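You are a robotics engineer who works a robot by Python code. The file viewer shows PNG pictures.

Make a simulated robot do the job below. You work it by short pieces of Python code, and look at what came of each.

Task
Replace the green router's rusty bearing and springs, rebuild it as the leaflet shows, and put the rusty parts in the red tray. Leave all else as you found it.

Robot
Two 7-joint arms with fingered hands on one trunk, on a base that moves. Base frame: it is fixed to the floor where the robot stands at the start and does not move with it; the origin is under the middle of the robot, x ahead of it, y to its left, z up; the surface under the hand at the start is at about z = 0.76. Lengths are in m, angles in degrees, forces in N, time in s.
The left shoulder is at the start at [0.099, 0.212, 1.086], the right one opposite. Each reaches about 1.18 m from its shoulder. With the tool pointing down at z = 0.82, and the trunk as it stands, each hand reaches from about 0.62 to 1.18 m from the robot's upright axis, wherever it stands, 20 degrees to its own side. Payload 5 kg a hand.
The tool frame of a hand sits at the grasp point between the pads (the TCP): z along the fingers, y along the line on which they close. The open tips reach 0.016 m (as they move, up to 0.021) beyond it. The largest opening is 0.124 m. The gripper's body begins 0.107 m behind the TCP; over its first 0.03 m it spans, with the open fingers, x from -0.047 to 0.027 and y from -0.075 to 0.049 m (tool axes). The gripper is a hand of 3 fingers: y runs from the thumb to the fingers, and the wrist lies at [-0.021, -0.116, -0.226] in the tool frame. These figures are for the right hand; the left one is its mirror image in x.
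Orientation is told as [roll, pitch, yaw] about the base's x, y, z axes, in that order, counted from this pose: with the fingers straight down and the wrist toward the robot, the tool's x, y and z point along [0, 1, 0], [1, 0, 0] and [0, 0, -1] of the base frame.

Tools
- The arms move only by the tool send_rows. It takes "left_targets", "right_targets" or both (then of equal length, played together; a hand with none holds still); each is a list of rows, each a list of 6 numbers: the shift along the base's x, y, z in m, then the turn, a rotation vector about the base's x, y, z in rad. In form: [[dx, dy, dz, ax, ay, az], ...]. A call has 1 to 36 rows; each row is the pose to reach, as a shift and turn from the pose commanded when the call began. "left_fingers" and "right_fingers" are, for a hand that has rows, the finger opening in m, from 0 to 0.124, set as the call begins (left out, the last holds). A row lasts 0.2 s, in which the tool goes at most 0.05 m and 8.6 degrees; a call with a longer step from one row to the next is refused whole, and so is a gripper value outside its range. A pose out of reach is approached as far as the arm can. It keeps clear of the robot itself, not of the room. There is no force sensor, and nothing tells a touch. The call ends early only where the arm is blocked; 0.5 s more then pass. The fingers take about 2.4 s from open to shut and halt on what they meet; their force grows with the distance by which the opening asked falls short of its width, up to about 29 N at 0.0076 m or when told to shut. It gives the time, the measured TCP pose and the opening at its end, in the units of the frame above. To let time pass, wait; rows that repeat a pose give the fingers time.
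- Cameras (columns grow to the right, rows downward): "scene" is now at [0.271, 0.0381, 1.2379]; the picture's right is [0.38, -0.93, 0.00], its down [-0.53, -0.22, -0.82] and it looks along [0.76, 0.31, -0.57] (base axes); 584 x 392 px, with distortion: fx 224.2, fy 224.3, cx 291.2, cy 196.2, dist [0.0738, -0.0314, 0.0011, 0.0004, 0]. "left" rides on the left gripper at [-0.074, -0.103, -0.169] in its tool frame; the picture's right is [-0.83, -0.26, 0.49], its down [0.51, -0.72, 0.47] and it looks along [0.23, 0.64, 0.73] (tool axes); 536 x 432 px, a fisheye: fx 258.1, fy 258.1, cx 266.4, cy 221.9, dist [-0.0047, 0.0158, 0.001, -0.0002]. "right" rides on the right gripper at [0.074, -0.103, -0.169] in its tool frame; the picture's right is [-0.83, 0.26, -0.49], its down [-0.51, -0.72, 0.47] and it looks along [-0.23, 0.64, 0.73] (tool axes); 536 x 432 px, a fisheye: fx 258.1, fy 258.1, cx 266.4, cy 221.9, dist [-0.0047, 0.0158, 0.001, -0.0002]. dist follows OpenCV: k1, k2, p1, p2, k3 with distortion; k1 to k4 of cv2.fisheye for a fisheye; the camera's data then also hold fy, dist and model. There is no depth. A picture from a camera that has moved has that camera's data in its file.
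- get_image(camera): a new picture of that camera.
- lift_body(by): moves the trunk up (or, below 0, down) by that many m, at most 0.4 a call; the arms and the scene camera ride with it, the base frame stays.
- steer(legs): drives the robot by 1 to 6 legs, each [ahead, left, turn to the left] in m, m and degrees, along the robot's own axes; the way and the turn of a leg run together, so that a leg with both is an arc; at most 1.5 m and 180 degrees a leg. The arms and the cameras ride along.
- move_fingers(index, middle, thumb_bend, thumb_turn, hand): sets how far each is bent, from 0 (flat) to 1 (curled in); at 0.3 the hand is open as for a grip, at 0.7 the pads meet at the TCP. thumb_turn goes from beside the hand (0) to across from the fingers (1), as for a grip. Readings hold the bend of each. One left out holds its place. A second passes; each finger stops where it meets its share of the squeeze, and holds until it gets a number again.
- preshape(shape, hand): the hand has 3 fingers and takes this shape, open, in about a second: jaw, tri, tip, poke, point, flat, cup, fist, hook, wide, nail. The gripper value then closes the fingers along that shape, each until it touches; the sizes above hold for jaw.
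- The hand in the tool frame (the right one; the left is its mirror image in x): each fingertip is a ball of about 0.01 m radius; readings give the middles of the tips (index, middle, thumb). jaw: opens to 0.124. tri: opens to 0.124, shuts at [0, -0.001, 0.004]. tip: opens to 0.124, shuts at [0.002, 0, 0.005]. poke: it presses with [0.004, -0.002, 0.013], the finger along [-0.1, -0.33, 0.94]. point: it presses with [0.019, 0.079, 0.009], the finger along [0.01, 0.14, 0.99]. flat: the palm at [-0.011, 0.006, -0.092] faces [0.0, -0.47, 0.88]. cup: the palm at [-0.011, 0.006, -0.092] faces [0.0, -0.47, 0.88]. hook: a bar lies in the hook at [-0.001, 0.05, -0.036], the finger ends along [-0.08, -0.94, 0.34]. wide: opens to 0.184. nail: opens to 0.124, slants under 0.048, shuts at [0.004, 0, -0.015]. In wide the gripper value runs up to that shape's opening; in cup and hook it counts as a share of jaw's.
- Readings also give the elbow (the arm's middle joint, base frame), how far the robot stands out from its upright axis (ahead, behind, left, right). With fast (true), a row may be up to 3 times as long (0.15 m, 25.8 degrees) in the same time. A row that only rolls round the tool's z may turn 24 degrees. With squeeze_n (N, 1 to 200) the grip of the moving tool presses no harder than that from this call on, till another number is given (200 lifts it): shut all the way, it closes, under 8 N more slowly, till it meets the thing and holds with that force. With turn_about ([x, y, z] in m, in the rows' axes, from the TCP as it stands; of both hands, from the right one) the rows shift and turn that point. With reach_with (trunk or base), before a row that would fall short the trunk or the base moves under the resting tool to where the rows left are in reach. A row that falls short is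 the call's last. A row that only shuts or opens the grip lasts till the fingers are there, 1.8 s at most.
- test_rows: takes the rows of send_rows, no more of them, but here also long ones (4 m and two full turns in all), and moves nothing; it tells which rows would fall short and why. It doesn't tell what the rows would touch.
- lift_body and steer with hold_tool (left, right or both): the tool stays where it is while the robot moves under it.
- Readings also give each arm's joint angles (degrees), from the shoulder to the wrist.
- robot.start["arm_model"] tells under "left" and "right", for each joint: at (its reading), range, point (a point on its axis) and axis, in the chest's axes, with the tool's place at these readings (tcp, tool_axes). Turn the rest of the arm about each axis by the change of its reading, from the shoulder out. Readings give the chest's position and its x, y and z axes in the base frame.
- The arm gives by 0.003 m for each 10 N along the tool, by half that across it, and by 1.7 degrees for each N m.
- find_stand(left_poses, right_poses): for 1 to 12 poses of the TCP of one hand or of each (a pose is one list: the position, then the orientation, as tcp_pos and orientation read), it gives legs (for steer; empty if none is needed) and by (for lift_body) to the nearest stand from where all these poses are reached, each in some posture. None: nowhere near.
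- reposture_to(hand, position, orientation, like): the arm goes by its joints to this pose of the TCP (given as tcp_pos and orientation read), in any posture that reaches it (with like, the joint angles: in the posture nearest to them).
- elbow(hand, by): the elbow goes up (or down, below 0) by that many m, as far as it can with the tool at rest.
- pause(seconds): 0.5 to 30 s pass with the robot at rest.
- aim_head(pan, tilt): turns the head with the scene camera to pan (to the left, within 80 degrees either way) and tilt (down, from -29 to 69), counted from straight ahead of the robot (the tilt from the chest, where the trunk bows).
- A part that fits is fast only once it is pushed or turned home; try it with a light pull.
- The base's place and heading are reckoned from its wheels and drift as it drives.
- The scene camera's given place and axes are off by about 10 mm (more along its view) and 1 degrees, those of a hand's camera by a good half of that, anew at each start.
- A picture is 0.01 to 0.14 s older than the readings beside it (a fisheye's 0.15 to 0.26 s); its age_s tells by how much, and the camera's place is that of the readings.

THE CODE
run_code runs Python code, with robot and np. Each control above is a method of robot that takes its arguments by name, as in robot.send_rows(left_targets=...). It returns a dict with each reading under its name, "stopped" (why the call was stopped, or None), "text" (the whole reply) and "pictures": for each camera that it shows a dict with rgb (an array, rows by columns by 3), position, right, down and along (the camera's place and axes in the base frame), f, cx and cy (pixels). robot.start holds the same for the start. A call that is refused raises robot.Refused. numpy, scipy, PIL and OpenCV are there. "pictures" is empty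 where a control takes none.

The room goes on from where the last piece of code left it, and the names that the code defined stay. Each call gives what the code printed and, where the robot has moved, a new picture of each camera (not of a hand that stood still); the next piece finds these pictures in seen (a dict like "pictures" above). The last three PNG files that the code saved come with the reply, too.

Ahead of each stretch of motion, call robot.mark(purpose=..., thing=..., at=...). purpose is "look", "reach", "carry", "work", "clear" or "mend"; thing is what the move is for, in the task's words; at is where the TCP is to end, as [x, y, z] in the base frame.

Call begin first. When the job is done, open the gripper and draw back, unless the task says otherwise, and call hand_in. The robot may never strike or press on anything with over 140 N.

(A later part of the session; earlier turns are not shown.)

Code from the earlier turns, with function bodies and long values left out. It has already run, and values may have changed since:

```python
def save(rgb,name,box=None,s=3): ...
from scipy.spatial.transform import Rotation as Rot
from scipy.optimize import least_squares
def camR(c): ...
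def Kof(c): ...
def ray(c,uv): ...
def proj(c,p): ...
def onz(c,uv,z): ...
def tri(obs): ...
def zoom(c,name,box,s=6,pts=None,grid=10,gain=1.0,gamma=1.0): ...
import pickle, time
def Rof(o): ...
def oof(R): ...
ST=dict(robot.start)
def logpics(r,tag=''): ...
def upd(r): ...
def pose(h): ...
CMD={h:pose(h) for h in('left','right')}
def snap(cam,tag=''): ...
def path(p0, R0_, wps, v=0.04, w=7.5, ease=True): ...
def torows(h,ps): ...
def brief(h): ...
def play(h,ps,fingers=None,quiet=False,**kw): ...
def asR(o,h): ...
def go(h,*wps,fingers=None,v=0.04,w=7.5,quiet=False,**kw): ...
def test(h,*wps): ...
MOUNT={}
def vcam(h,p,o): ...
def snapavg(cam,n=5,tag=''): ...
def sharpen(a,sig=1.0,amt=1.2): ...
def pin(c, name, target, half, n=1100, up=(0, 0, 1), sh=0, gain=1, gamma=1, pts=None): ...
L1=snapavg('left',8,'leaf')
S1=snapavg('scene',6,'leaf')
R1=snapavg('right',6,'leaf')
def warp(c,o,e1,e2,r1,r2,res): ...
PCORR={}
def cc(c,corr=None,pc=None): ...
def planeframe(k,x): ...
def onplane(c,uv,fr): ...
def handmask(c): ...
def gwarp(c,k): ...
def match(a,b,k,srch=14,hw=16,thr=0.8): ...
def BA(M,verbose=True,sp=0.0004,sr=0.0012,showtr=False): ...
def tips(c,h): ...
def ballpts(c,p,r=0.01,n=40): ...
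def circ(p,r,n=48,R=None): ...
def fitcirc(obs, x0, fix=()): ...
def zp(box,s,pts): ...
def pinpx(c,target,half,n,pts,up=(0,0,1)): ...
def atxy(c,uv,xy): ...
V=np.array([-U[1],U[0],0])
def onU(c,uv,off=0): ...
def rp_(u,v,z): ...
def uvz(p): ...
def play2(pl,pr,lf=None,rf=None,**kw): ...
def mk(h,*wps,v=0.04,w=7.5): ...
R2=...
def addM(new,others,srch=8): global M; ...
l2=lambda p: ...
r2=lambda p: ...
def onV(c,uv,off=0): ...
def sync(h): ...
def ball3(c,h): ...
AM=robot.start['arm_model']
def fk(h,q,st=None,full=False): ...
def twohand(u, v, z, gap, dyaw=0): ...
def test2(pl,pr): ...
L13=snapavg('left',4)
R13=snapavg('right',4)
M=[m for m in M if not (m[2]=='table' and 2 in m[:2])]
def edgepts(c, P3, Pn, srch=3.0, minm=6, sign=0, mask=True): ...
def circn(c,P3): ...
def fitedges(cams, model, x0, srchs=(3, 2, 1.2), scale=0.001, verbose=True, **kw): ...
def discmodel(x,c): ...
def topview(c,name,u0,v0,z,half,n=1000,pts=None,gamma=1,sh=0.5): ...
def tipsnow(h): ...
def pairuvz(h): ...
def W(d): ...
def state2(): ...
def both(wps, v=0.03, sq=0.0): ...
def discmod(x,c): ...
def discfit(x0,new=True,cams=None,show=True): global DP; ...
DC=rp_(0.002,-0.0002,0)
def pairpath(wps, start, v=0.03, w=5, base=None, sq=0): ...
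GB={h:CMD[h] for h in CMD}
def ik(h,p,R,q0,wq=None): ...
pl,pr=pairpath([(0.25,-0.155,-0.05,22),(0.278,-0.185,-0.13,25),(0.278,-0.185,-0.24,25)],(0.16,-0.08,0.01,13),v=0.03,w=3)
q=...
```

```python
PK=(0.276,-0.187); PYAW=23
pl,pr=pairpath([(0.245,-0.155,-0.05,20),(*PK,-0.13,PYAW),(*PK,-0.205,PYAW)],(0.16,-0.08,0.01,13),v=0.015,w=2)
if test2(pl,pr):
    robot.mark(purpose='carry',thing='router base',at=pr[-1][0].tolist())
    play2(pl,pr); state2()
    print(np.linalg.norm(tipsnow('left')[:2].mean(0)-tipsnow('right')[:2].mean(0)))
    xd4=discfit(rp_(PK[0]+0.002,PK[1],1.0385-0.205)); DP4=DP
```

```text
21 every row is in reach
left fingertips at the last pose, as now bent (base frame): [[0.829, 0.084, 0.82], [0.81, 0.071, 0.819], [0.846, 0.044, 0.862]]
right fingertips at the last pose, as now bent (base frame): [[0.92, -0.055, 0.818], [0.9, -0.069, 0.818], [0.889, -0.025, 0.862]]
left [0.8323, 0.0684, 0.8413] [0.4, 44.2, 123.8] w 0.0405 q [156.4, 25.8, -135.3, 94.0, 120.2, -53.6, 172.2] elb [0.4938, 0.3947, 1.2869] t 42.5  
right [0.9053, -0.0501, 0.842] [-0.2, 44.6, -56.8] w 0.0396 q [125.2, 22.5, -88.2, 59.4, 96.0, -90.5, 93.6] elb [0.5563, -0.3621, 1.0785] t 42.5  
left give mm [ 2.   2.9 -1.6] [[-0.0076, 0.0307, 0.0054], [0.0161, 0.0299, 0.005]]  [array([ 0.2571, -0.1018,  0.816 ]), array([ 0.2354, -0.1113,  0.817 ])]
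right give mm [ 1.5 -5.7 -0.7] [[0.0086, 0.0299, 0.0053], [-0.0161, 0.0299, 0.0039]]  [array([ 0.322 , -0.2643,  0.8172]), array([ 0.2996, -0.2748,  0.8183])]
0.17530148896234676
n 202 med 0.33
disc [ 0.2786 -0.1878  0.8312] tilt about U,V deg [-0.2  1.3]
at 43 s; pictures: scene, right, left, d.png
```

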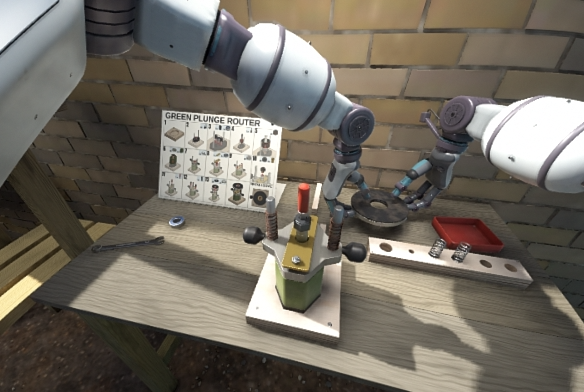

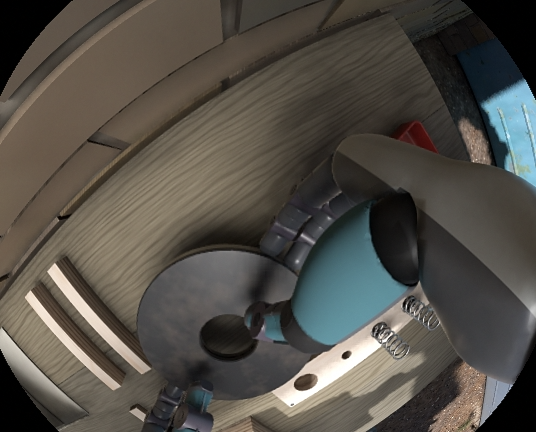

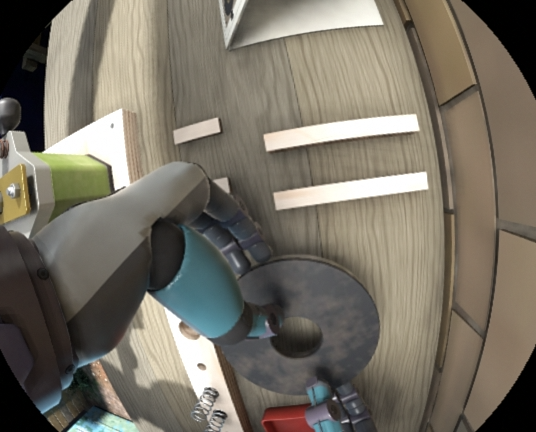

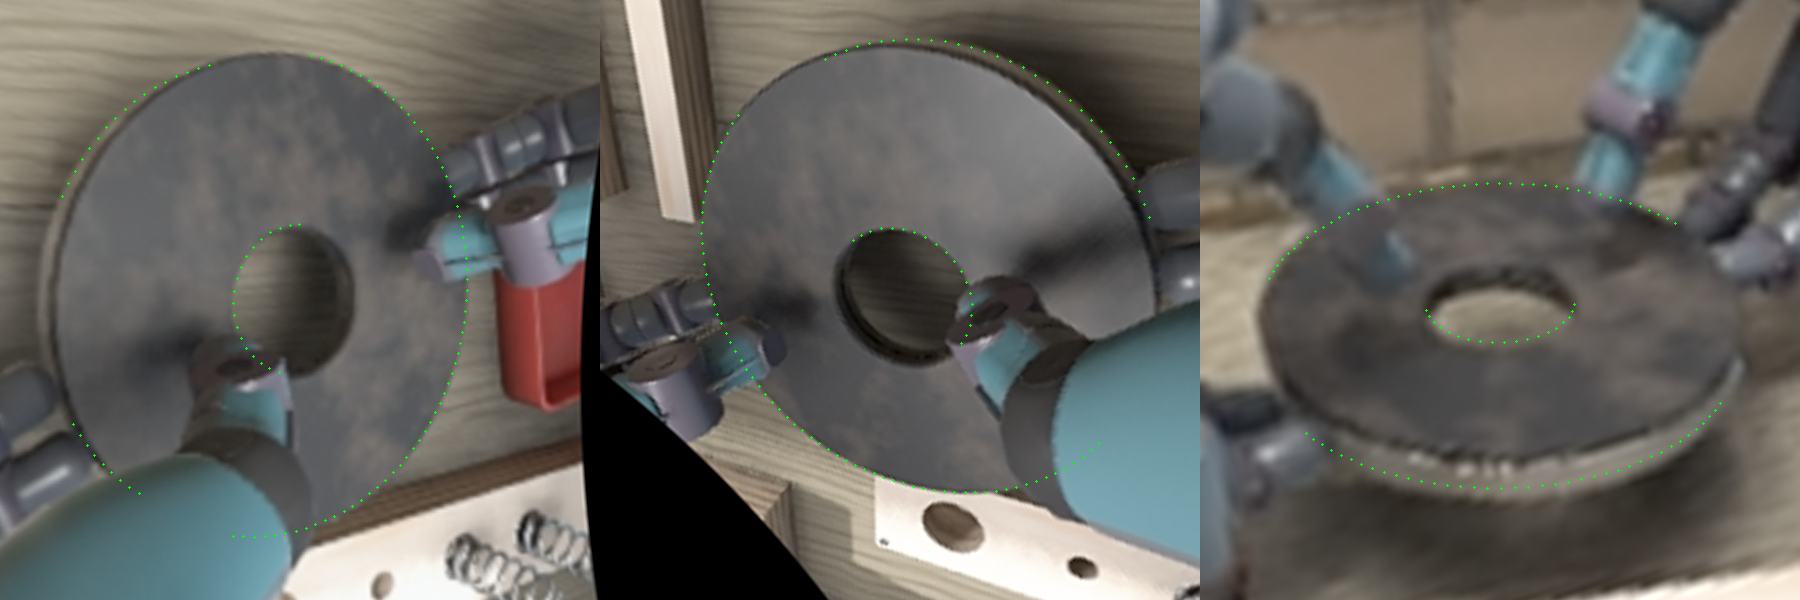

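```python
pl,pr=pairpath([(*PK,-0.232,PYAW),(*PK,-0.2405,PYAW)],(*PK,-0.205,PYAW),v=0.007)
robot.mark(purpose='carry',thing='router base',at=pr[-1][0].tolist())
play2(pl,pr); state2()
xd5=discfit(rp_(PK[0]+0.002,PK[1],0.798)); DP5=DP
```

```text
left [0.8311, 0.0676, 0.8081] [0.3, 44.1, 123.7] w 0.0403 q [154.5, 24.7, -137.4, 94.0, 119.4, -50.1, 172.6] elb [0.5027, 0.3888, 1.276] t 44.6  
right [0.9052, -0.0502, 0.807] [-0.3, 44.5, -56.7] w 0.0391 q [123.4, 22.3, -89.8, 59.1, 95.8, -87.8, 93.0] elb [0.5548, -0.3586, 1.0673] t 44.6  
left give mm [0.7 2.4 0.7] [[-0.0094, 0.0288, 0.0052], [0.0152, 0.0294, 0.0049]]  [array([ 0.258 , -0.1027,  0.7843]), array([ 0.235 , -0.1117,  0.7842])]
right give mm [ 1.4 -5.8 -0.2] [[0.008, 0.0291, 0.0051], [-0.0161, 0.0292, 0.0056]]  [array([ 0.3212, -0.2642,  0.7829]), array([ 0.2988, -0.2734,  0.7826])]
n 205 med 0.19
disc [ 0.2769 -0.1882  0.7981] tilt about U,V deg [1.1 0.1]
at 45 s; pictures: scene, right, left, d.png
```

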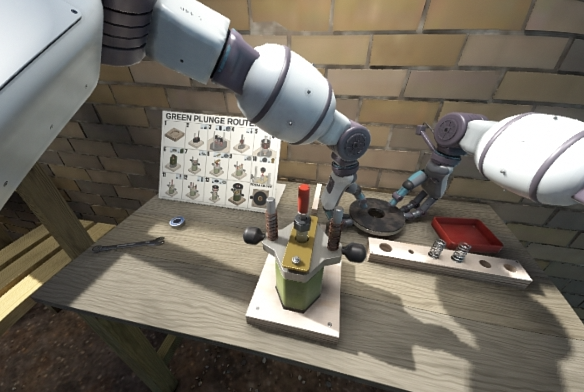

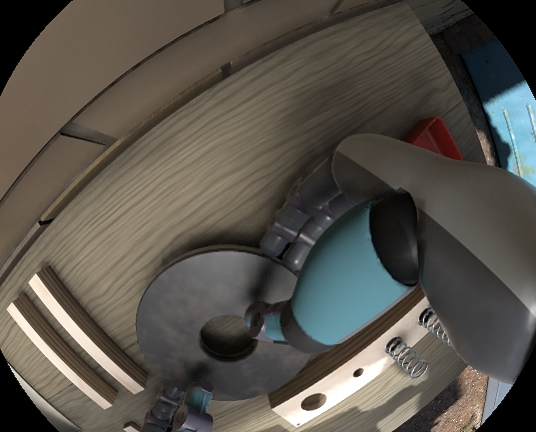

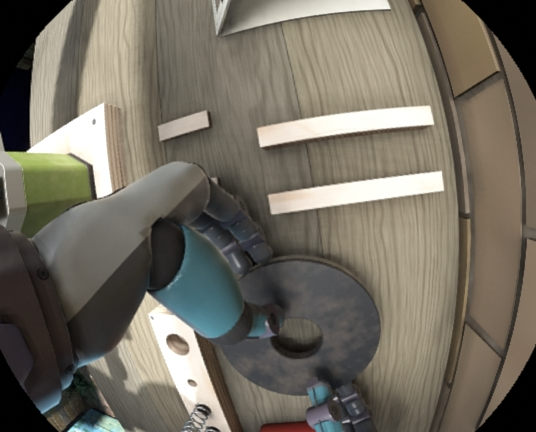

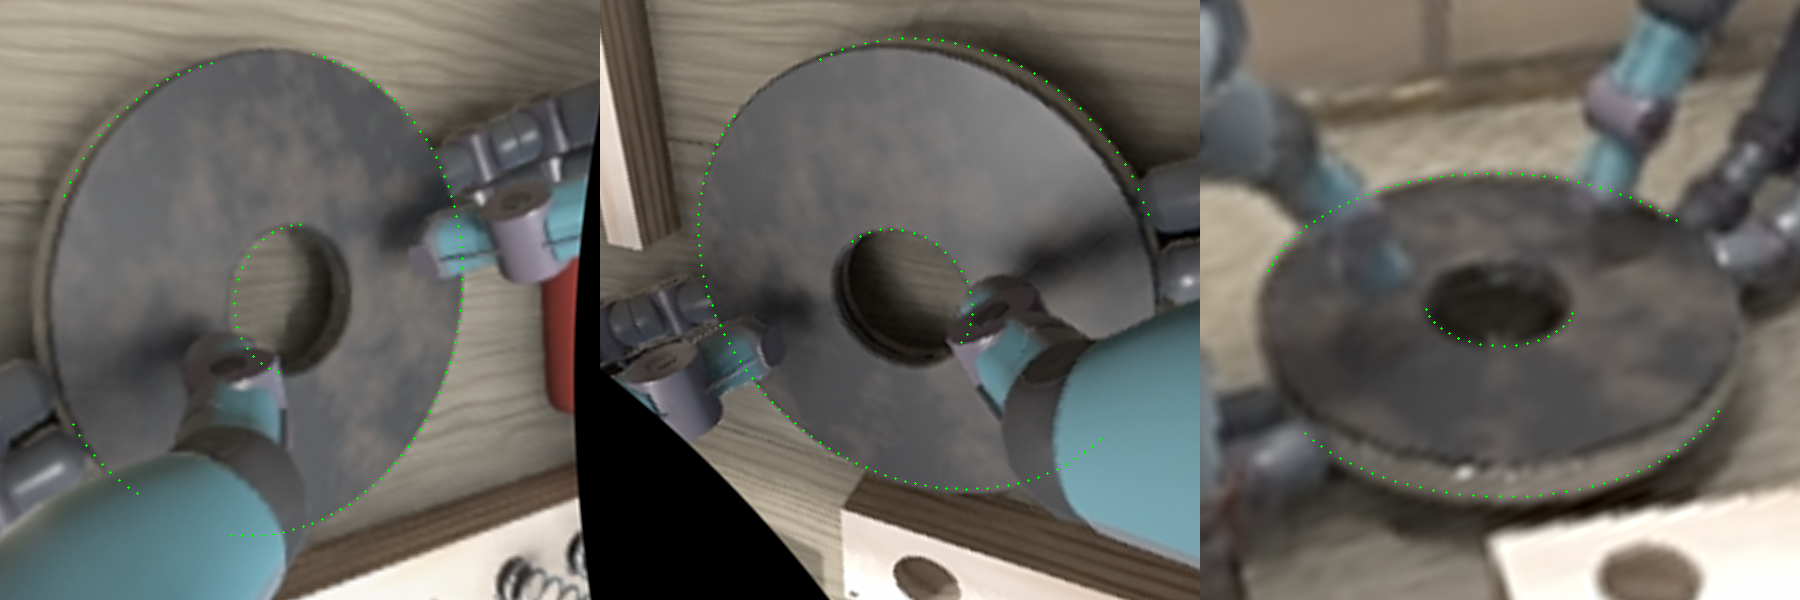

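```python
GSET={h:CMD[h] for h in CMD}; TSET={h:tipsnow(h) for h in CMD}
Qy=Rot.from_euler('z',PYAW,degrees=True).as_matrix(); VP=Qy@V
o={}
for h,sg,d,dz in(('left',1,0.0095,0),('right',-1,0.013,-0.0008)):
    p,R=CMD[h]; o[h]=[(p+sg*VP*d*t+[0,0,dz],R) for t in(0.2,0.4,0.6,0.8,1.0)]
    o[h]+=[(p+sg*VP*(d+0.002)+[0,0,z],R) for z in(0.012,0.04,0.07,0.09)]
robot.mark(purpose='clear',thing='router base',at=o['right'][-1][0].tolist())
play2(o['left'],o['right']); state2()
xd6=discfit(xd5[:3]); DP6=DP; GUP={h:CMD[h] for h in CMD}
```

```text
left [0.8246, 0.074, 0.8993] [0.3, 44.8, 123.7] w 0.0407 q [159.9, 28.4, -132.4, 95.3, 121.1, -58.1, 172.1] elb [0.4699, 0.4148, 1.3039] t 46.9  
right [0.9088, -0.0577, 0.8973] [-0.2, 45.1, -56.6] w 0.0391 q [129.0, 22.1, -88.1, 57.3, 98.7, -93.8, 92.1] elb [0.5555, -0.3598, 1.1073] t 46.9  
left give mm [-0.  -0.7  1.9] [[-0.0094, 0.0288, 0.0052], [0.0152, 0.03, 0.0046]]  [array([ 0.2529, -0.0955,  0.8753]), array([ 0.2297, -0.1039,  0.875 ])]
right give mm [-2.3 -0.   0.1] [[0.008, 0.0291, 0.0051], [-0.0165, 0.0299, 0.0052]]  [array([ 0.3232, -0.272 ,  0.8731]), array([ 0.3009, -0.282 ,  0.8725])]
n 202 med 0.21
disc [ 0.2749 -0.1867  0.7998] tilt about U,V deg [-0.  -0.4]
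at 47 s; pictures: scene, right, left, d.png
```

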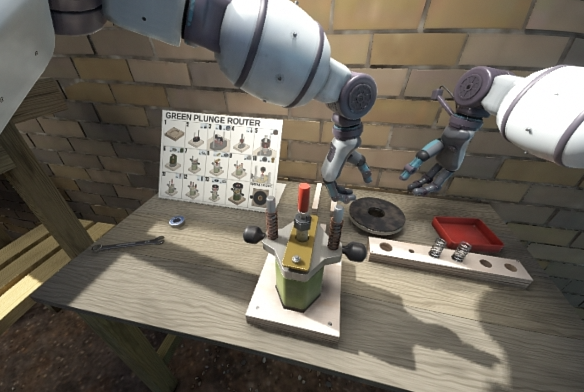

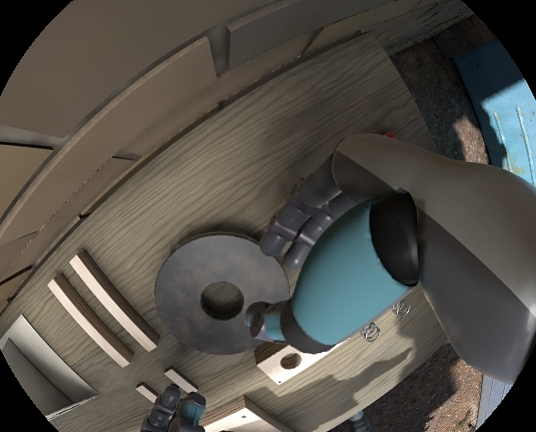

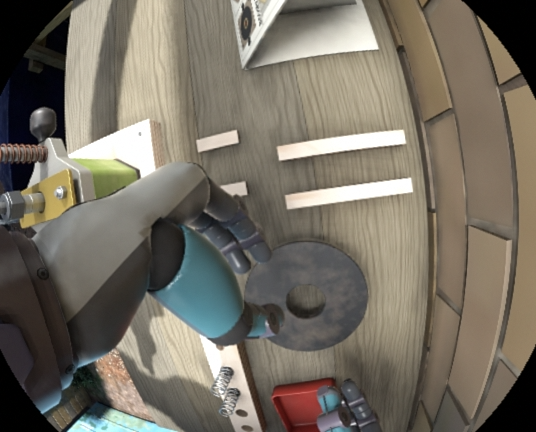

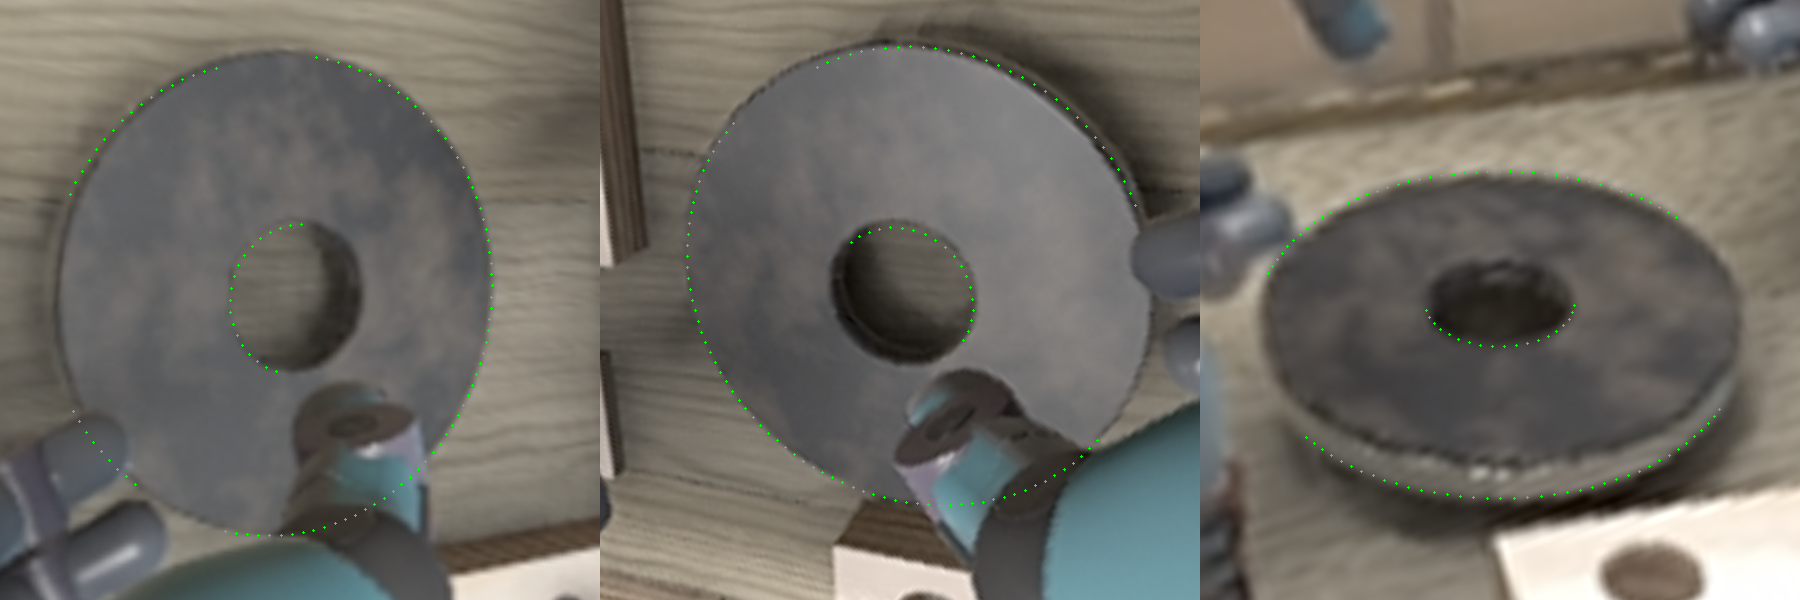

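```python
def obspose(campos,target,pix,h='left',roll=0,x0=(-30,-40)):
    t,Mx=MOUNT[h]
    def f(x):
        R=Rof([roll,x[0],x[1]]); return proj(vcam(h,campos-R@t,R),target)-pix
    x=least_squares(f,x0).x; R=Rof([roll,x[0],x[1]]); return campos-R@t,R
OBS=obspose(rp_(-0.115,0.25,1.025),rp_(0,0,0.945),(405,150)); print(uvz(OBS[0]),oof(OBS[1]))
c=vcam('left',*OBS); print(proj(c,[rp_(0.06,0,0.92),rp_(-0.06,0,0.92),rp_(0,0,1.08),rp_(0,0.057,1.06),rp_(0,0.057,0.91)]))
def armcheck(h,ps,every=2):
    q=ST[h+'_joint angles']
    for i,(p,R) in enumerate(ps):
        q,e=ik(h,p,R,q)
        if i%every==0 or i==len(ps)-1: J=fk(h,q,full=True)[2]; print(q.round(0),round(e,1),'elb',uvz(J[3]).round(2),'wr',uvz(J[5]).round(2),'tcp',uvz(p).round(2))
pl=mk('left',(rp_(0.22,-0.02,1.06),[0,35,100]),(rp_(0.15,0.16,1.09),[0,15,55]),(rp_(0.10,0.20,1.02),[0,-12,0]),OBS,w=8,v=0.045)
pr=mk('right',(rp_(0.24,-0.24,0.98),[0,30,-35]),(rp_(0.08,-0.15,1.06),[0,8,0]),(rp_(0,-0.055,1.055),[0,0,10.6]),v=0.025,w=5)
armcheck('left',pl,3); test2(pl,pr)
```

```text
[0.0669 0.1803 0.9433] [  0.     -33.8245 -32.6204]
[[371.1547 181.4517]
 [465.3483 157.6337]
 [337.2683  36.3558]
 [320.1962  60.6767]
 [403.1059 207.934 ]]
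[ 161.   30. -132.   95.  122.  -61.  168.] 0.0 elb [-0.04  0.3   1.31] wr [ 0.2  -0.04  1.16] tcp [ 0.25 -0.1   0.92]
[ 169.   34. -129.   93.  124.  -79.  147.] 0.0 elb [-0.08  0.34  1.35] wr [0.2  0.   1.28] tcp [ 0.23 -0.04  1.03]
[ 170.   44. -121.   98.  111.  -92.  129.] 0.0 elb [-0.11  0.41  1.32] wr [0.17 0.06 1.32] tcp [0.19 0.05 1.07]
[ 170.   55. -115.  107.   98. -100.  107.] 0.0 elb [-0.14  0.48  1.28] wr [0.11 0.12 1.34] tcp [0.16 0.13 1.09]
[ 170.   64. -112.  119.   85.  -95.   89.] 0.0 elb [-0.18  0.53  1.24] wr [0.05 0.16 1.31] tcp [0.14 0.17 1.07]
[ 170.   75. -112.  129.   74.  -83.   72.] 0.0 elb [-0.24  0.58  1.18] wr [-0.02  0.2   1.26] tcp [0.12 0.19 1.04]
[ 168.   89. -114.  137.   67.  -66.   50.] 0.0 elb [-0.31  0.62  1.1 ] wr [-0.06  0.26  1.2 ] tcp [0.1  0.2  1.01]
[ 164.  102. -119.  139.   69.  -39.   25.] 0.0 elb [-0.39  0.63  1.03] wr [-0.08  0.32  1.11] tcp [0.08 0.19 0.97]
[ 162.  106. -123.  137.   83.  -27.    2.] 0.0 elb [-0.42  0.63  1.01] wr [-0.08  0.35  1.07] tcp [0.07 0.18 0.94]
24 every row is in reach
left fingertips at the last pose, as now bent (base frame): [[0.607, 0.309, 0.955], [0.62, 0.329, 0.956], [0.569, 0.344, 0.923]]
right fingertips at the last pose, as now bent (base frame): [[0.594, 0.1, 1.05], [0.6, 0.077, 1.05], [0.538, 0.081, 1.051]]
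at 47 s; pictures: scene
```

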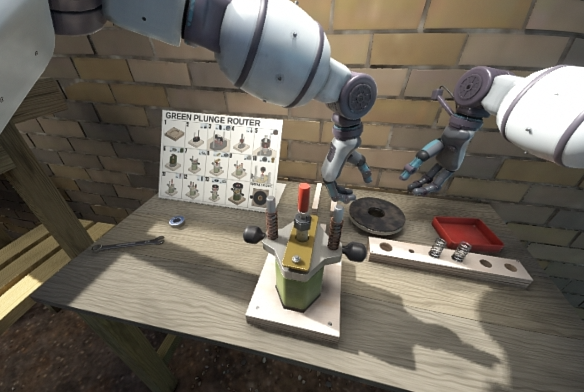

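```python
robot.mark(purpose='reach',thing='rusty spring',at=rp_(0,-0.055,1.055).tolist())
play2(pl,pr,lf=0.02,rf=0.045)
La=snapavg('left',5); Ra=snapavg('right',5); Sa=snapavg('scene',5)
pin(cc(La),'a.png',rp_(0,0,0.965),0.1,1200,sh=0.6,gamma=0.85)
pin(cc(Ra),'b.png',rp_(0,0,0.95),0.1,1200,sh=0.6,gamma=0.8)
```

```text
left [0.5903, 0.3317, 0.9427] [0.2, -34.1, -32.7] w 0.0211 q [134.5, 103.1, -99.7, 136.9, 83.1, -19.2, 4.3] elb [0.0261, 0.6871, 1.0666] t 52.0  
right [0.567, 0.086, 1.0556] [0.1, 0.1, 10.6] w 0.044 q [148.3, 26.7, -83.1, 126.1, 78.8, -91.4, 89.3] elb [0.5089, -0.3939, 1.2527] t 52.0
at 52 s; pictures: scene, right, left, a.png, b.png
```

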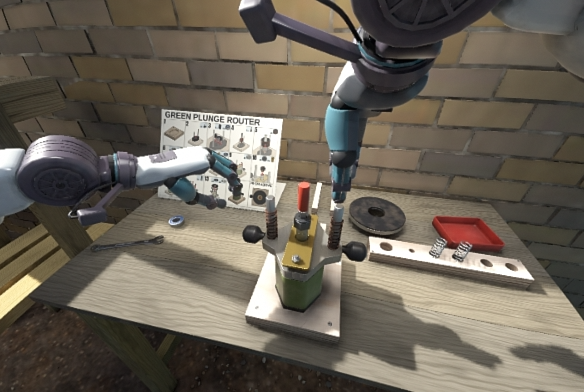

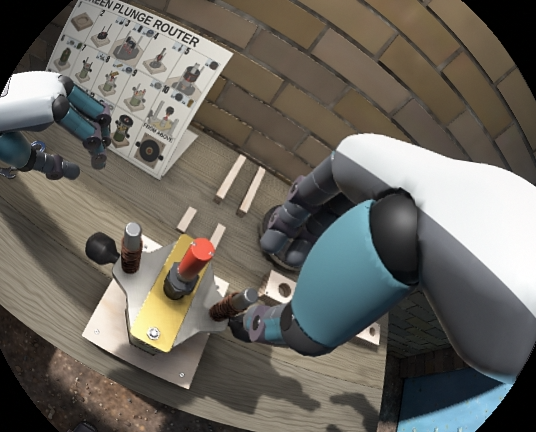

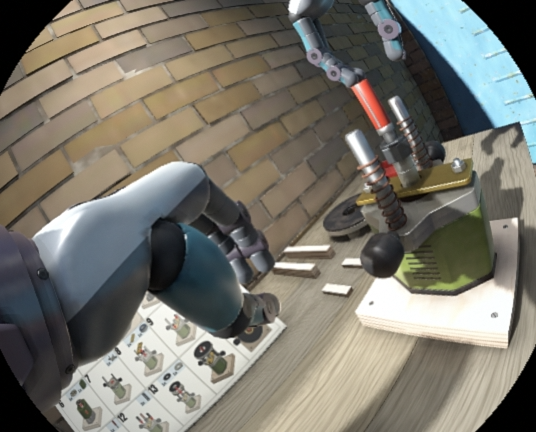

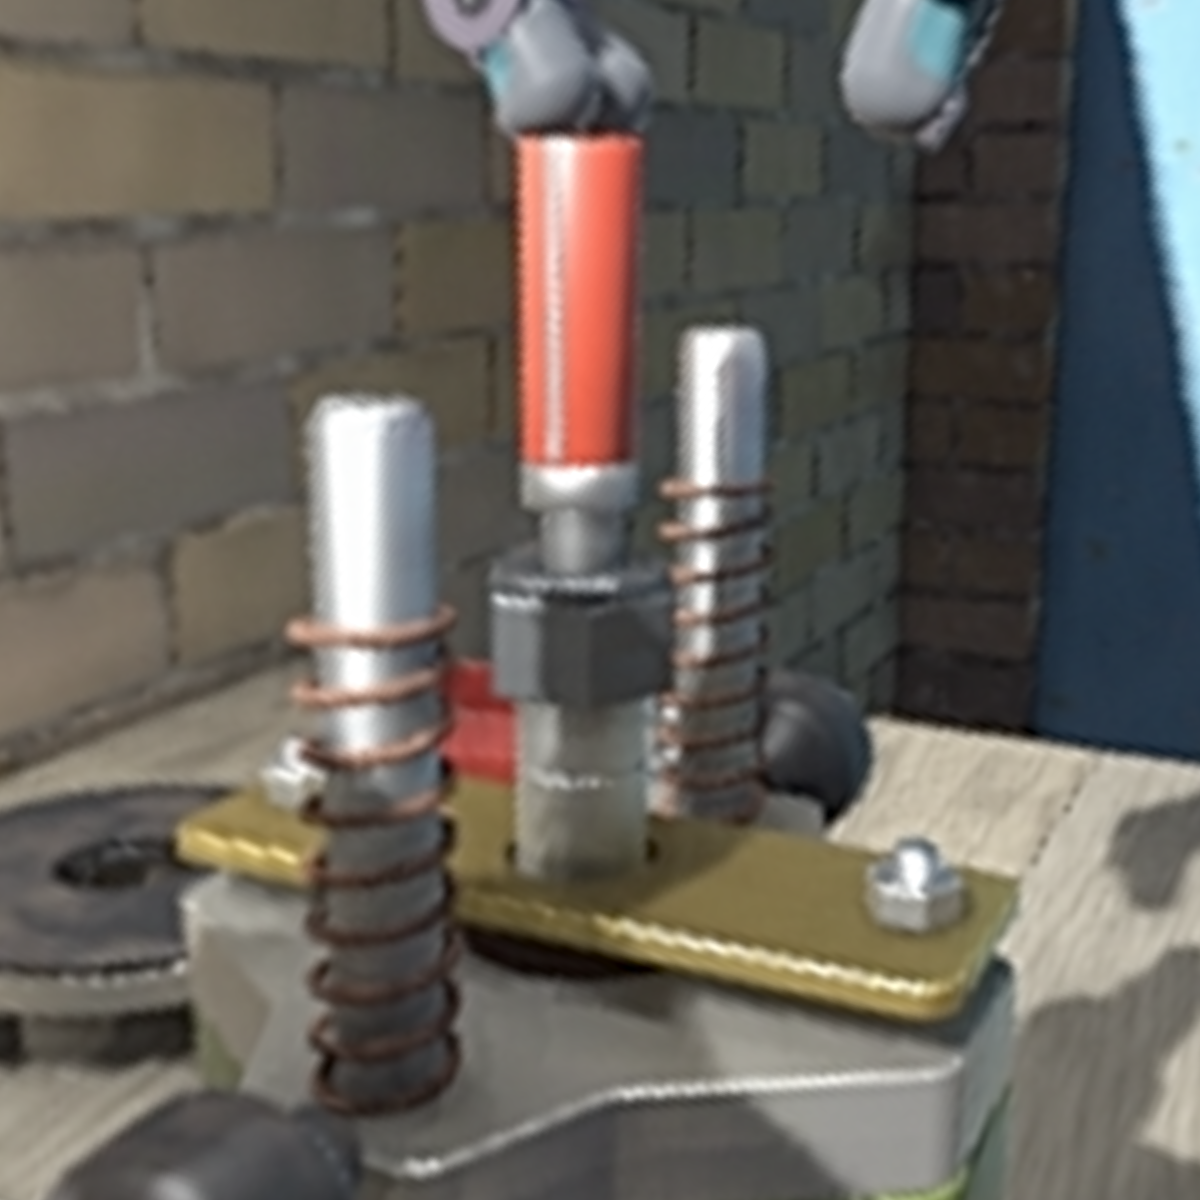

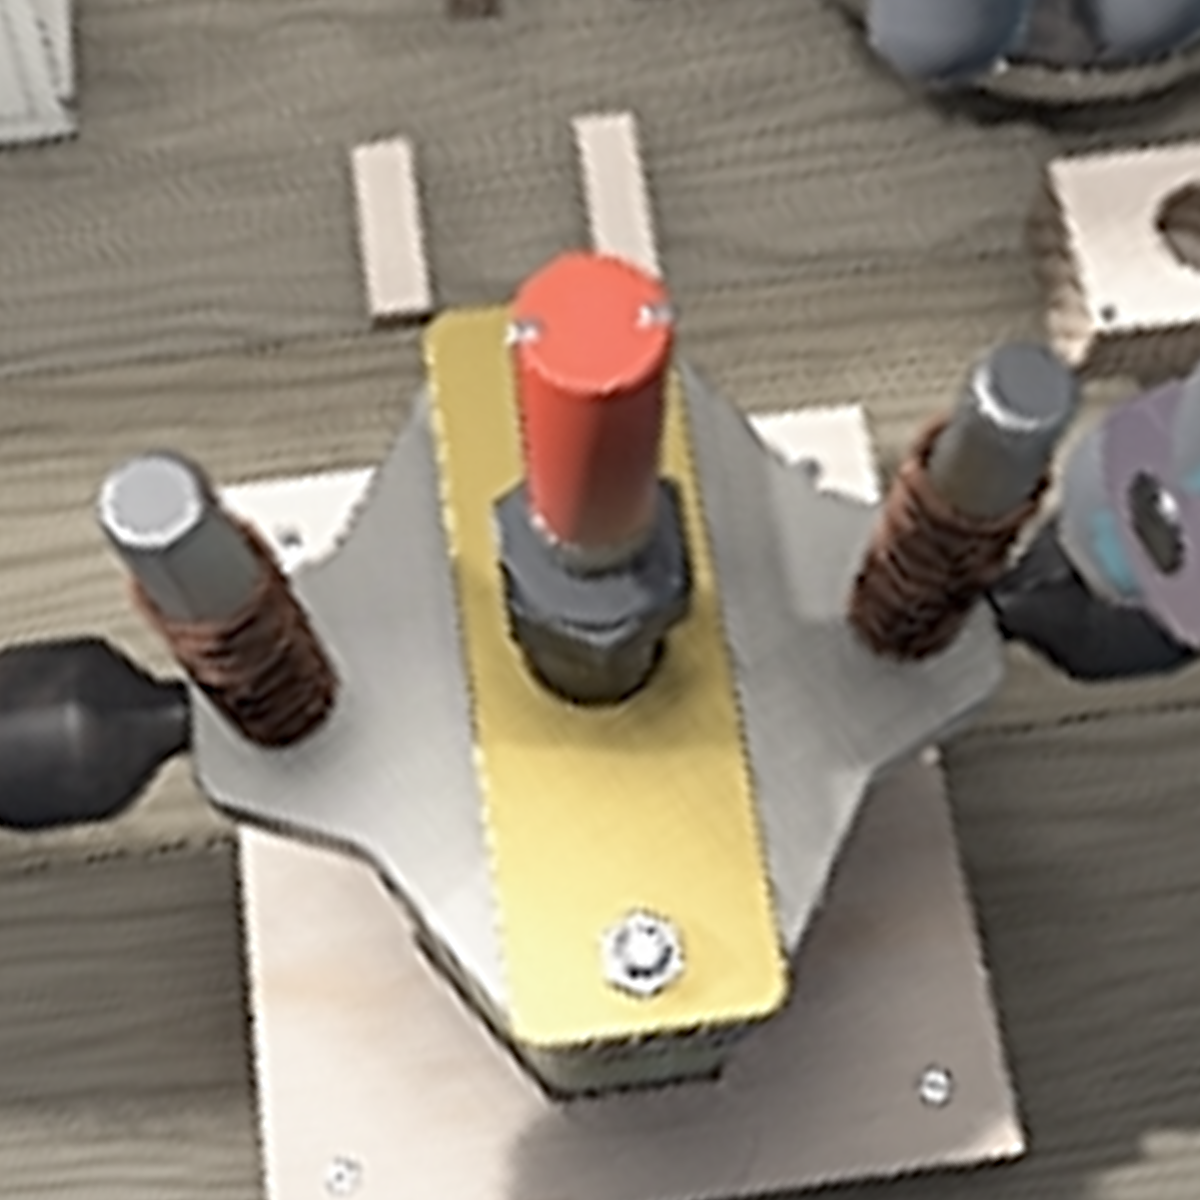

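```python
for c in (La,Ra): addM(c,[S1,L1,R2,L13,R13]+([La] if c is Ra else []),5)
addM(DP6[0],[L1,R13,R1,L13],5); addM(DP6[1],[R13,R1,DP6[0]],5); addM(Sa,[L1,R13,Ra,R1],5)
t0=time.time(); BA(M); print(time.time()-t0)
def cylsil(c,p0,p1,r,n=8):
    p0=np.array(p0,float); p1=np.array(p1,float); a=(p1-p0)/np.linalg.norm(p1-p0); P_=p0+np.linspace(0,1,n)[:,None]*(p1-p0); out=[]
    e=c['position']-P_; e-=np.outer(e@a,a); d=np.linalg.norm(e,axis=1)[:,None]; e/=d; s=np.cross(a,e)
    for sg in(1,-1):
        nn=sg*s*np.sqrt(1-(r/d)**2)+e*r/d; Q=P_+r*nn
        t=np.atleast_2d(proj(c,Q+a*0.001))-np.atleast_2d(proj(c,Q)); n2=np.c_[t[:,1],-t[:,0]]
        o=np.atleast_2d(proj(c,Q+nn*0.001))-np.atleast_2d(proj(c,Q)); n2*=np.sign((n2*o).sum(1))[:,None]
        out.append((Q,n2,np.ones(n,bool)))
    return out
def fitcyl(cams,u,v,z0,z1,r,fixr=False,srchs=(3,2,1.2),**kw):
    def mod(x,c): return cylsil(c,rp_(x[0],x[1],z0),rp_(x[0],x[1],z1),r if fixr else x[2])
    x=fitedges([cc(c) for c in cams],mod,[u,v] if fixr else [u,v,r],srchs=srchs,**kw); return x
la=lambda p: pinpx(cc(La),rp_(0,0,0.965),0.1,1200,p); ra=lambda p: pinpx(cc(Ra),rp_(0,0,0.95),0.1,1200,p)
```

```text
(6, 7, 'table', 5, 0.25) (6, 7, 'wall', 21, 0.32) (6, 7, 'leaf', 13, 0.15) (6, 2, 'wall', 21, 0.26) (6, 2, 'leaf', 56, 0.1) (6, 5, 'table', 5, 0.1) (6, 5, 'wall', 17, 0.32) (6, 5, 'leaf', 104, 0.13) (7, 2, 'wall', 14, 0.69) (7, 2, 'leaf', 16, 0.1) (7, 5, 'leaf', 16, 0.1) (2, 5, 'wall', 6, 0.27) (2, 5, 'leaf', 65, 0.12) (6, 8, 'wall', 17, 0.71) (6, 8, 'leaf', 19, 0.11) (7, 8, 'wall', 18, 0.57) (2, 8, 'wall', 5, 0.22) (2, 8, 'leaf', 6, 0.15) (5, 8, 'leaf', 16, 0.09) (6, 9, 'table', 14, 0.32) (6, 9, 'wall', 15, 0.34) (6, 9, 'leaf', 56, 0.1) (7, 9, 'table', 6, 0.47) (7, 9, 'wall', 6, 0.4) (7, 9, 'leaf', 12, 0.11) (2, 9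, 'wall', 12, 0.41) (2, 9, 'leaf', 42, 0.09) (5, 9, 'leaf', 65, 0.1) (8, 9, 'wall', 8, 0.48) (6, 23, 'table', 10, 0.35) (6, 23, 'leaf', 41, 0.12) (7, 23, 'table', 14, 0.68) (7, 23, 'leaf', 14, 0.1) (2, 23, 'leaf', 50, 0.06) (5, 23, 'leaf', 51, 0.09) (8, 23, 'table', 9, 1.23) (8, 23, 'leaf', 5, 0.1) (9, 23, 'table', 18, 0.99) (9, 23, 'leaf', 32, 0.09) (6, 24, 'table', 7, 0.47) (6, 24, 'leaf', 34, 0.08) (7, 24, 'table', 58, 0.65) (7, 24, 'leaf', 12, 0.06) (2, 24, 'leaf', 35, 0.09) (5, 24, 'leaf', 43, 0.09) (8, 24, 'leaf', 7, 0.14) (9, 24, 'table', 9, 0.25) (9, 24, 'leaf', 28, 0.04) (23, 24, 'table', 9, 0.3) (23, 24, 'leaf', 35, 0.04) (6, 48, 'wall', 18, 0.61) (6, 48, 'leaf', 29, 0.12) (5, 48, 'leaf', 26, 0.1) (9, 48, 'table', 4, 1.32) (9, 48, 'wall', 10, 0.3) (9, 48, 'leaf', 12, 0.11) (23, 48, 'leaf', 9, 0.08) (24, 48, 'leaf', 21, 0.13) (6, 49, 'wall', 29, 0.54) (6, 49, 'leaf', 102, 0.09) (5, 49, 'leaf', 93, 0.1) (9, 49, 'table', 26, 0.94) (9, 49, 'wall', 22, 0.24) (9, 49, 'leaf', 51, 0.04) (23, 49, 'table', 5, 1.28) (23, 49, 'leaf', 42, 0.07) (24, 49, 'table', 9, 0.23) (24, 49, 'leaf', 30, 0.06) (48, 49, 'table', 4, 0.92) (48, 49, 'wall', 10, 0.3) (48, 49, 'leaf', 14, 0.12) (24, 45, 'table', 15, 0.17) (7, 45, 'table', 12, 0.23) (7, 45, 'wall', 7, 0.96) (23, 45, 'table', 11, 2.17) (7, 46, 'table', 9, 0.43) (45, 46, 'table', 5, 0.33) (5, 50, 'wall', 20, 0.29) (5, 50, 'leaf', 66, 0.14) (24, 50, 'table', 9, 0.16) (24, 50, 'leaf', 22, 0.1) (49, 50, 'table', 8, 0.49) (49, 50, 'wall', 15, 2.35) (49, 50, 'leaf', 66, 0.09) (7, 50, 'table', 6, 0.58) (7, 50, 'wall', 22, 0.32) (7, 50, 'leaf', 14, 0.11) 
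scene [-0.39 -0.08 -0.6 ] [-7.2  4.3 -3.9] sd [0.06 0.06 0.06] [0.6 0.7 0.7]
left [ 0.47 -0.42 -0.3 ] [ 2.7 -7.5 -8.1] sd [0.05 0.04 0.05] [0.4 0.3 0.5]
right [ 0.1  -0.15  0.33] [ 0.6  1.4 18.8] sd [0.05 0.05 0.05] [0.4 0.3 0.6]
{'table': array([0.7616]), 'wall': array([1.0543, 0.1876]), 'leaf': array([0.765 , 0.1871, 0.5254])}
191.03900504112244
at 52 s; pictures: none, as the robot has not moved
```

```python
cams=[La,Ra,Sa]
colL=fitcyl(cams,0.001,0.056,0.981,0.998,0.008); colR=fitcyl(cams,0.001,-0.056,0.981,0.998,0.008)
bit=fitcyl(cams,0.001,0,0.995,1.034,0.0095); spin=fitcyl([La,Sa],0.001,0,0.926,0.944,0.011)
print(colL*1000,colR*1000,bit*1000,spin*1000)
pts=np.vstack([circ(rp_(*colL[:2],1.004),colL[2],16),circ(rp_(*colR[:2],1.004),colR[2],16),circ(rp_(*bit[:2],1.04),bit[2],16),circ(rp_(*spin[:2],0.922),spin[2],16),
  circ(rp_(-0.056,0,0.9275),0.007,12),circ(rp_(0.058,0,0.9275),0.007,12)])
pin(cc(La),'a.png',rp_(0,0,0.965),0.1,1200,sh=0.6,gamma=0.85,pts=pts)
pin(cc(Ra),'b.png',rp_(0,0,0.95),0.1,1200,sh=0.6,gamma=0.8,pts=pts)
```

```text
n 37 med 0.3
n 36 med 0.2
n 40 med 0.19
n 28 med 0.08
[ 3.7498 58.3019  6.8694] [  2.3795 -59.6658   7.9033] [2.5313 0.7178 9.6534] [ 2.5437  1.3577 11.1655]
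at 52 s; pictures: a.png, b.png
```

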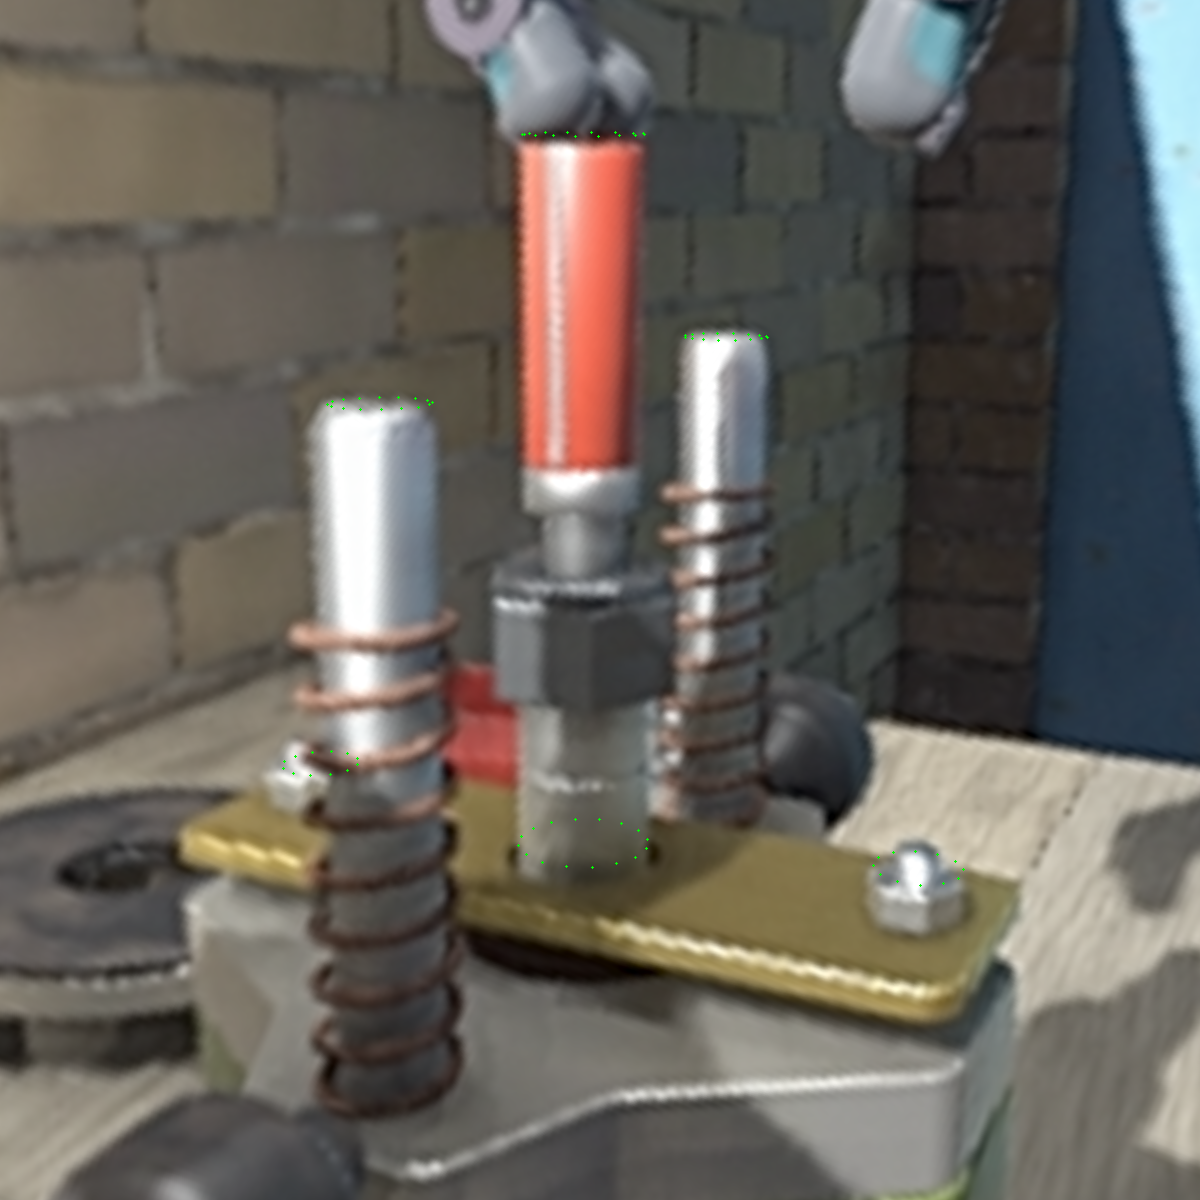

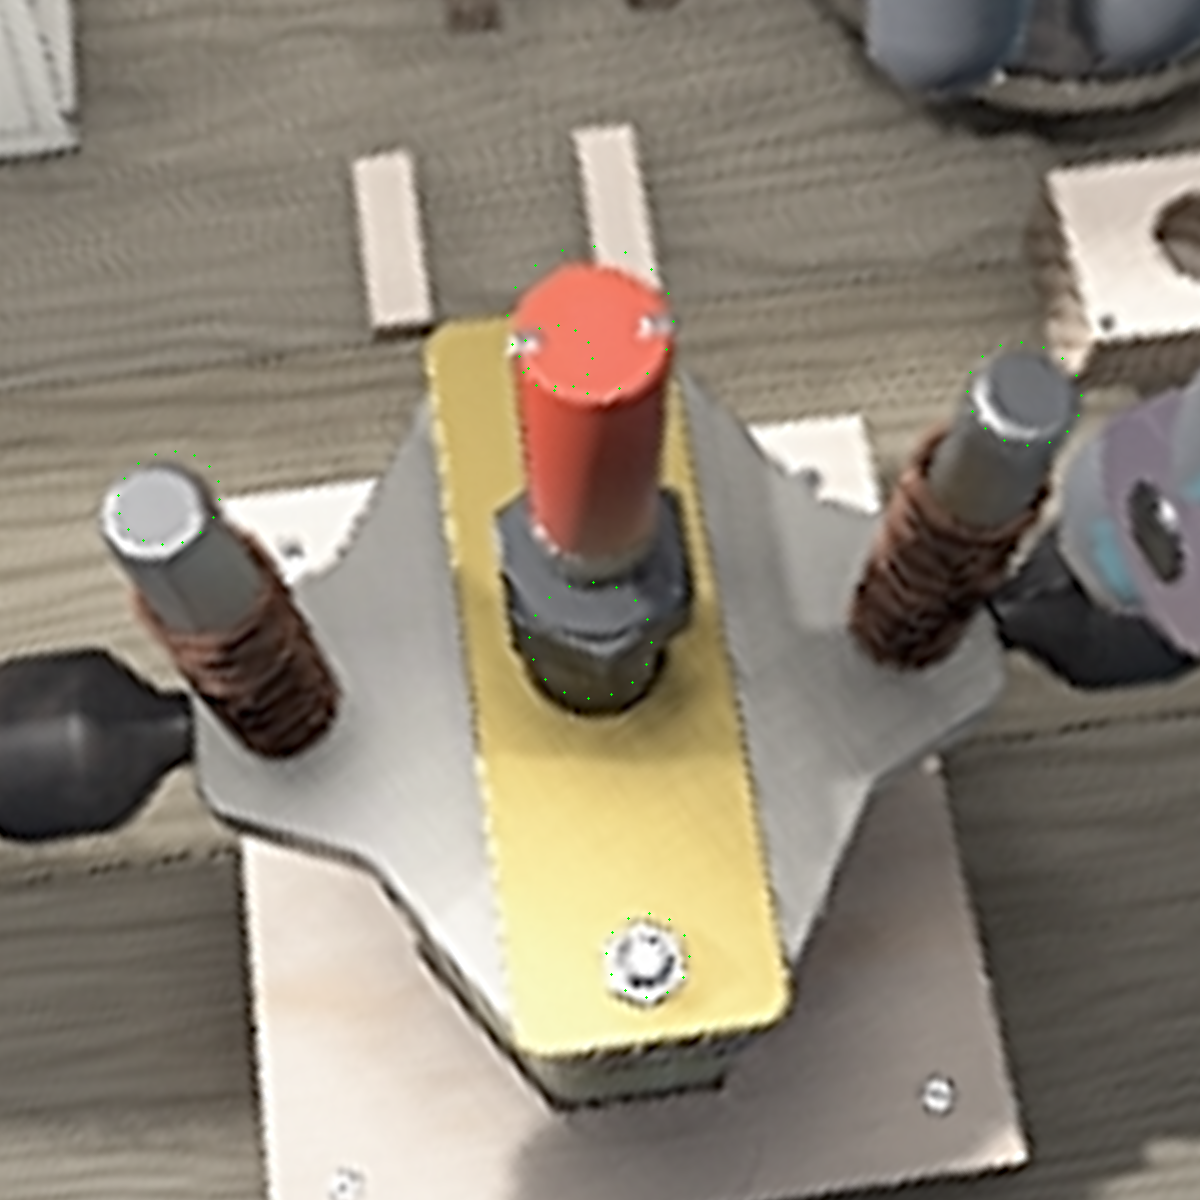

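```python
la=lambda p: pinpx(cc(La),rp_(0,0,0.965),0.1,1200,p)[0]; ra=lambda p: pinpx(cc(Ra),rp_(0,0,0.95),0.1,1200,p)[0]
for n,a,b in(('colL',(375,403),(154,511)),('colR',(724,334),(1024,394)),('bit',(583,138),(592,335)),('rodN',(916,848),(645,958))):
    p,e=tri([(cc(La),la([a])),(cc(Ra),ra([b]))]); print(n,uvz(p)*1000,e)
print(PCORR[La['id']]*1000,PCORR[Ra['id']]*1000,PCORR[Sa['id']]*1000)
for n,px,xy in(('spring top L',(375,625),(0.002,0.06)),('spring bot L',(388,1085),(0.002,0.06)),('nut top',(583,570),(0.002,0)),('nut bot',(583,695),(0.002,0)),('shoulder',(583,510),(0.002,0)),('red bot',(583,466),(0.002,0)),('step',(583,772),(0.002,0)),('plate',(583,853),(0.002,0)),('nutN top',(916,878),(-0.056,0)),('nutN bot',(916,915),(-0.056,0))):
    print(n,uvz(atxy(cc(La),la([px]),rp_(*xy,0)[:2]))*1000)
d=np.linalg.norm(cc(La)['position']-rp_(0,0,0.96)); dn=np.linalg.norm(cc(La)['position']-rp_(-0.056,0,0.92)); print('nut width',98/6*dn/d*0.98,'collet',180/6,'shank',85/6)
pin(cc(Sa),'a.png',rp_(0,0,0.95),0.1,1000,sh=0.6,gamma=0.8,pts=np.vstack([circ(rp_(0.002,0.0605,1.004),0.006,12),circ(rp_(0.001,-0.0595,1.004),0.006,12),circ(rp_(0.001,0.0005,1.039),0.0095,12)]))
topview(cc(L13),'b.png',0.0,0.48,0.764,0.1,1000)
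```

```text
colL [   2.4562   60.591  1004.0982] [[0.5, -0.0], [0.1, -0.6]]
colR [   2.3782  -59.4443 1004.407 ] [[0.2, -0.1], [0.1, -0.3]]
bit [   1.6169    1.0396 1039.0751] [[0.7, -0.1], [0.1, -1.0]]
rodN [-56.3754   0.8084 931.0165] [[0.5, -0.2], [0.1, -0.5]]
[ 2.5214  2.1982  1.607  -0.2807 -0.2695  0.1307] [-1.2224  1.8948  0.543  -1.0053 -0.4022 -0.0696] [ 0.2445 -0.153   0.0746 -0.0546  0.0383  0.0673]
spring top L [  3.6967  61.144  974.2357]
spring bot L [  3.8734  61.2658 905.5331]
nut top [  2.8622   0.4367 969.8832]
nut bot [  2.9052   0.4587 948.1708]
shoulder [  2.8421   0.4264 980.0387]
red bot [  2.8276   0.419  987.3796]
step [  2.9324   0.4726 934.4086]
plate [  2.9618   0.4876 919.5994]
nutN top [-55.8252   0.0472 925.6881]
nutN bot [-56.0821  -0.0221 919.4166]
nut width 15.680662656708359 collet 30.0 shank 14.166666666666666
at 52 s; pictures: a.png, b.png
```

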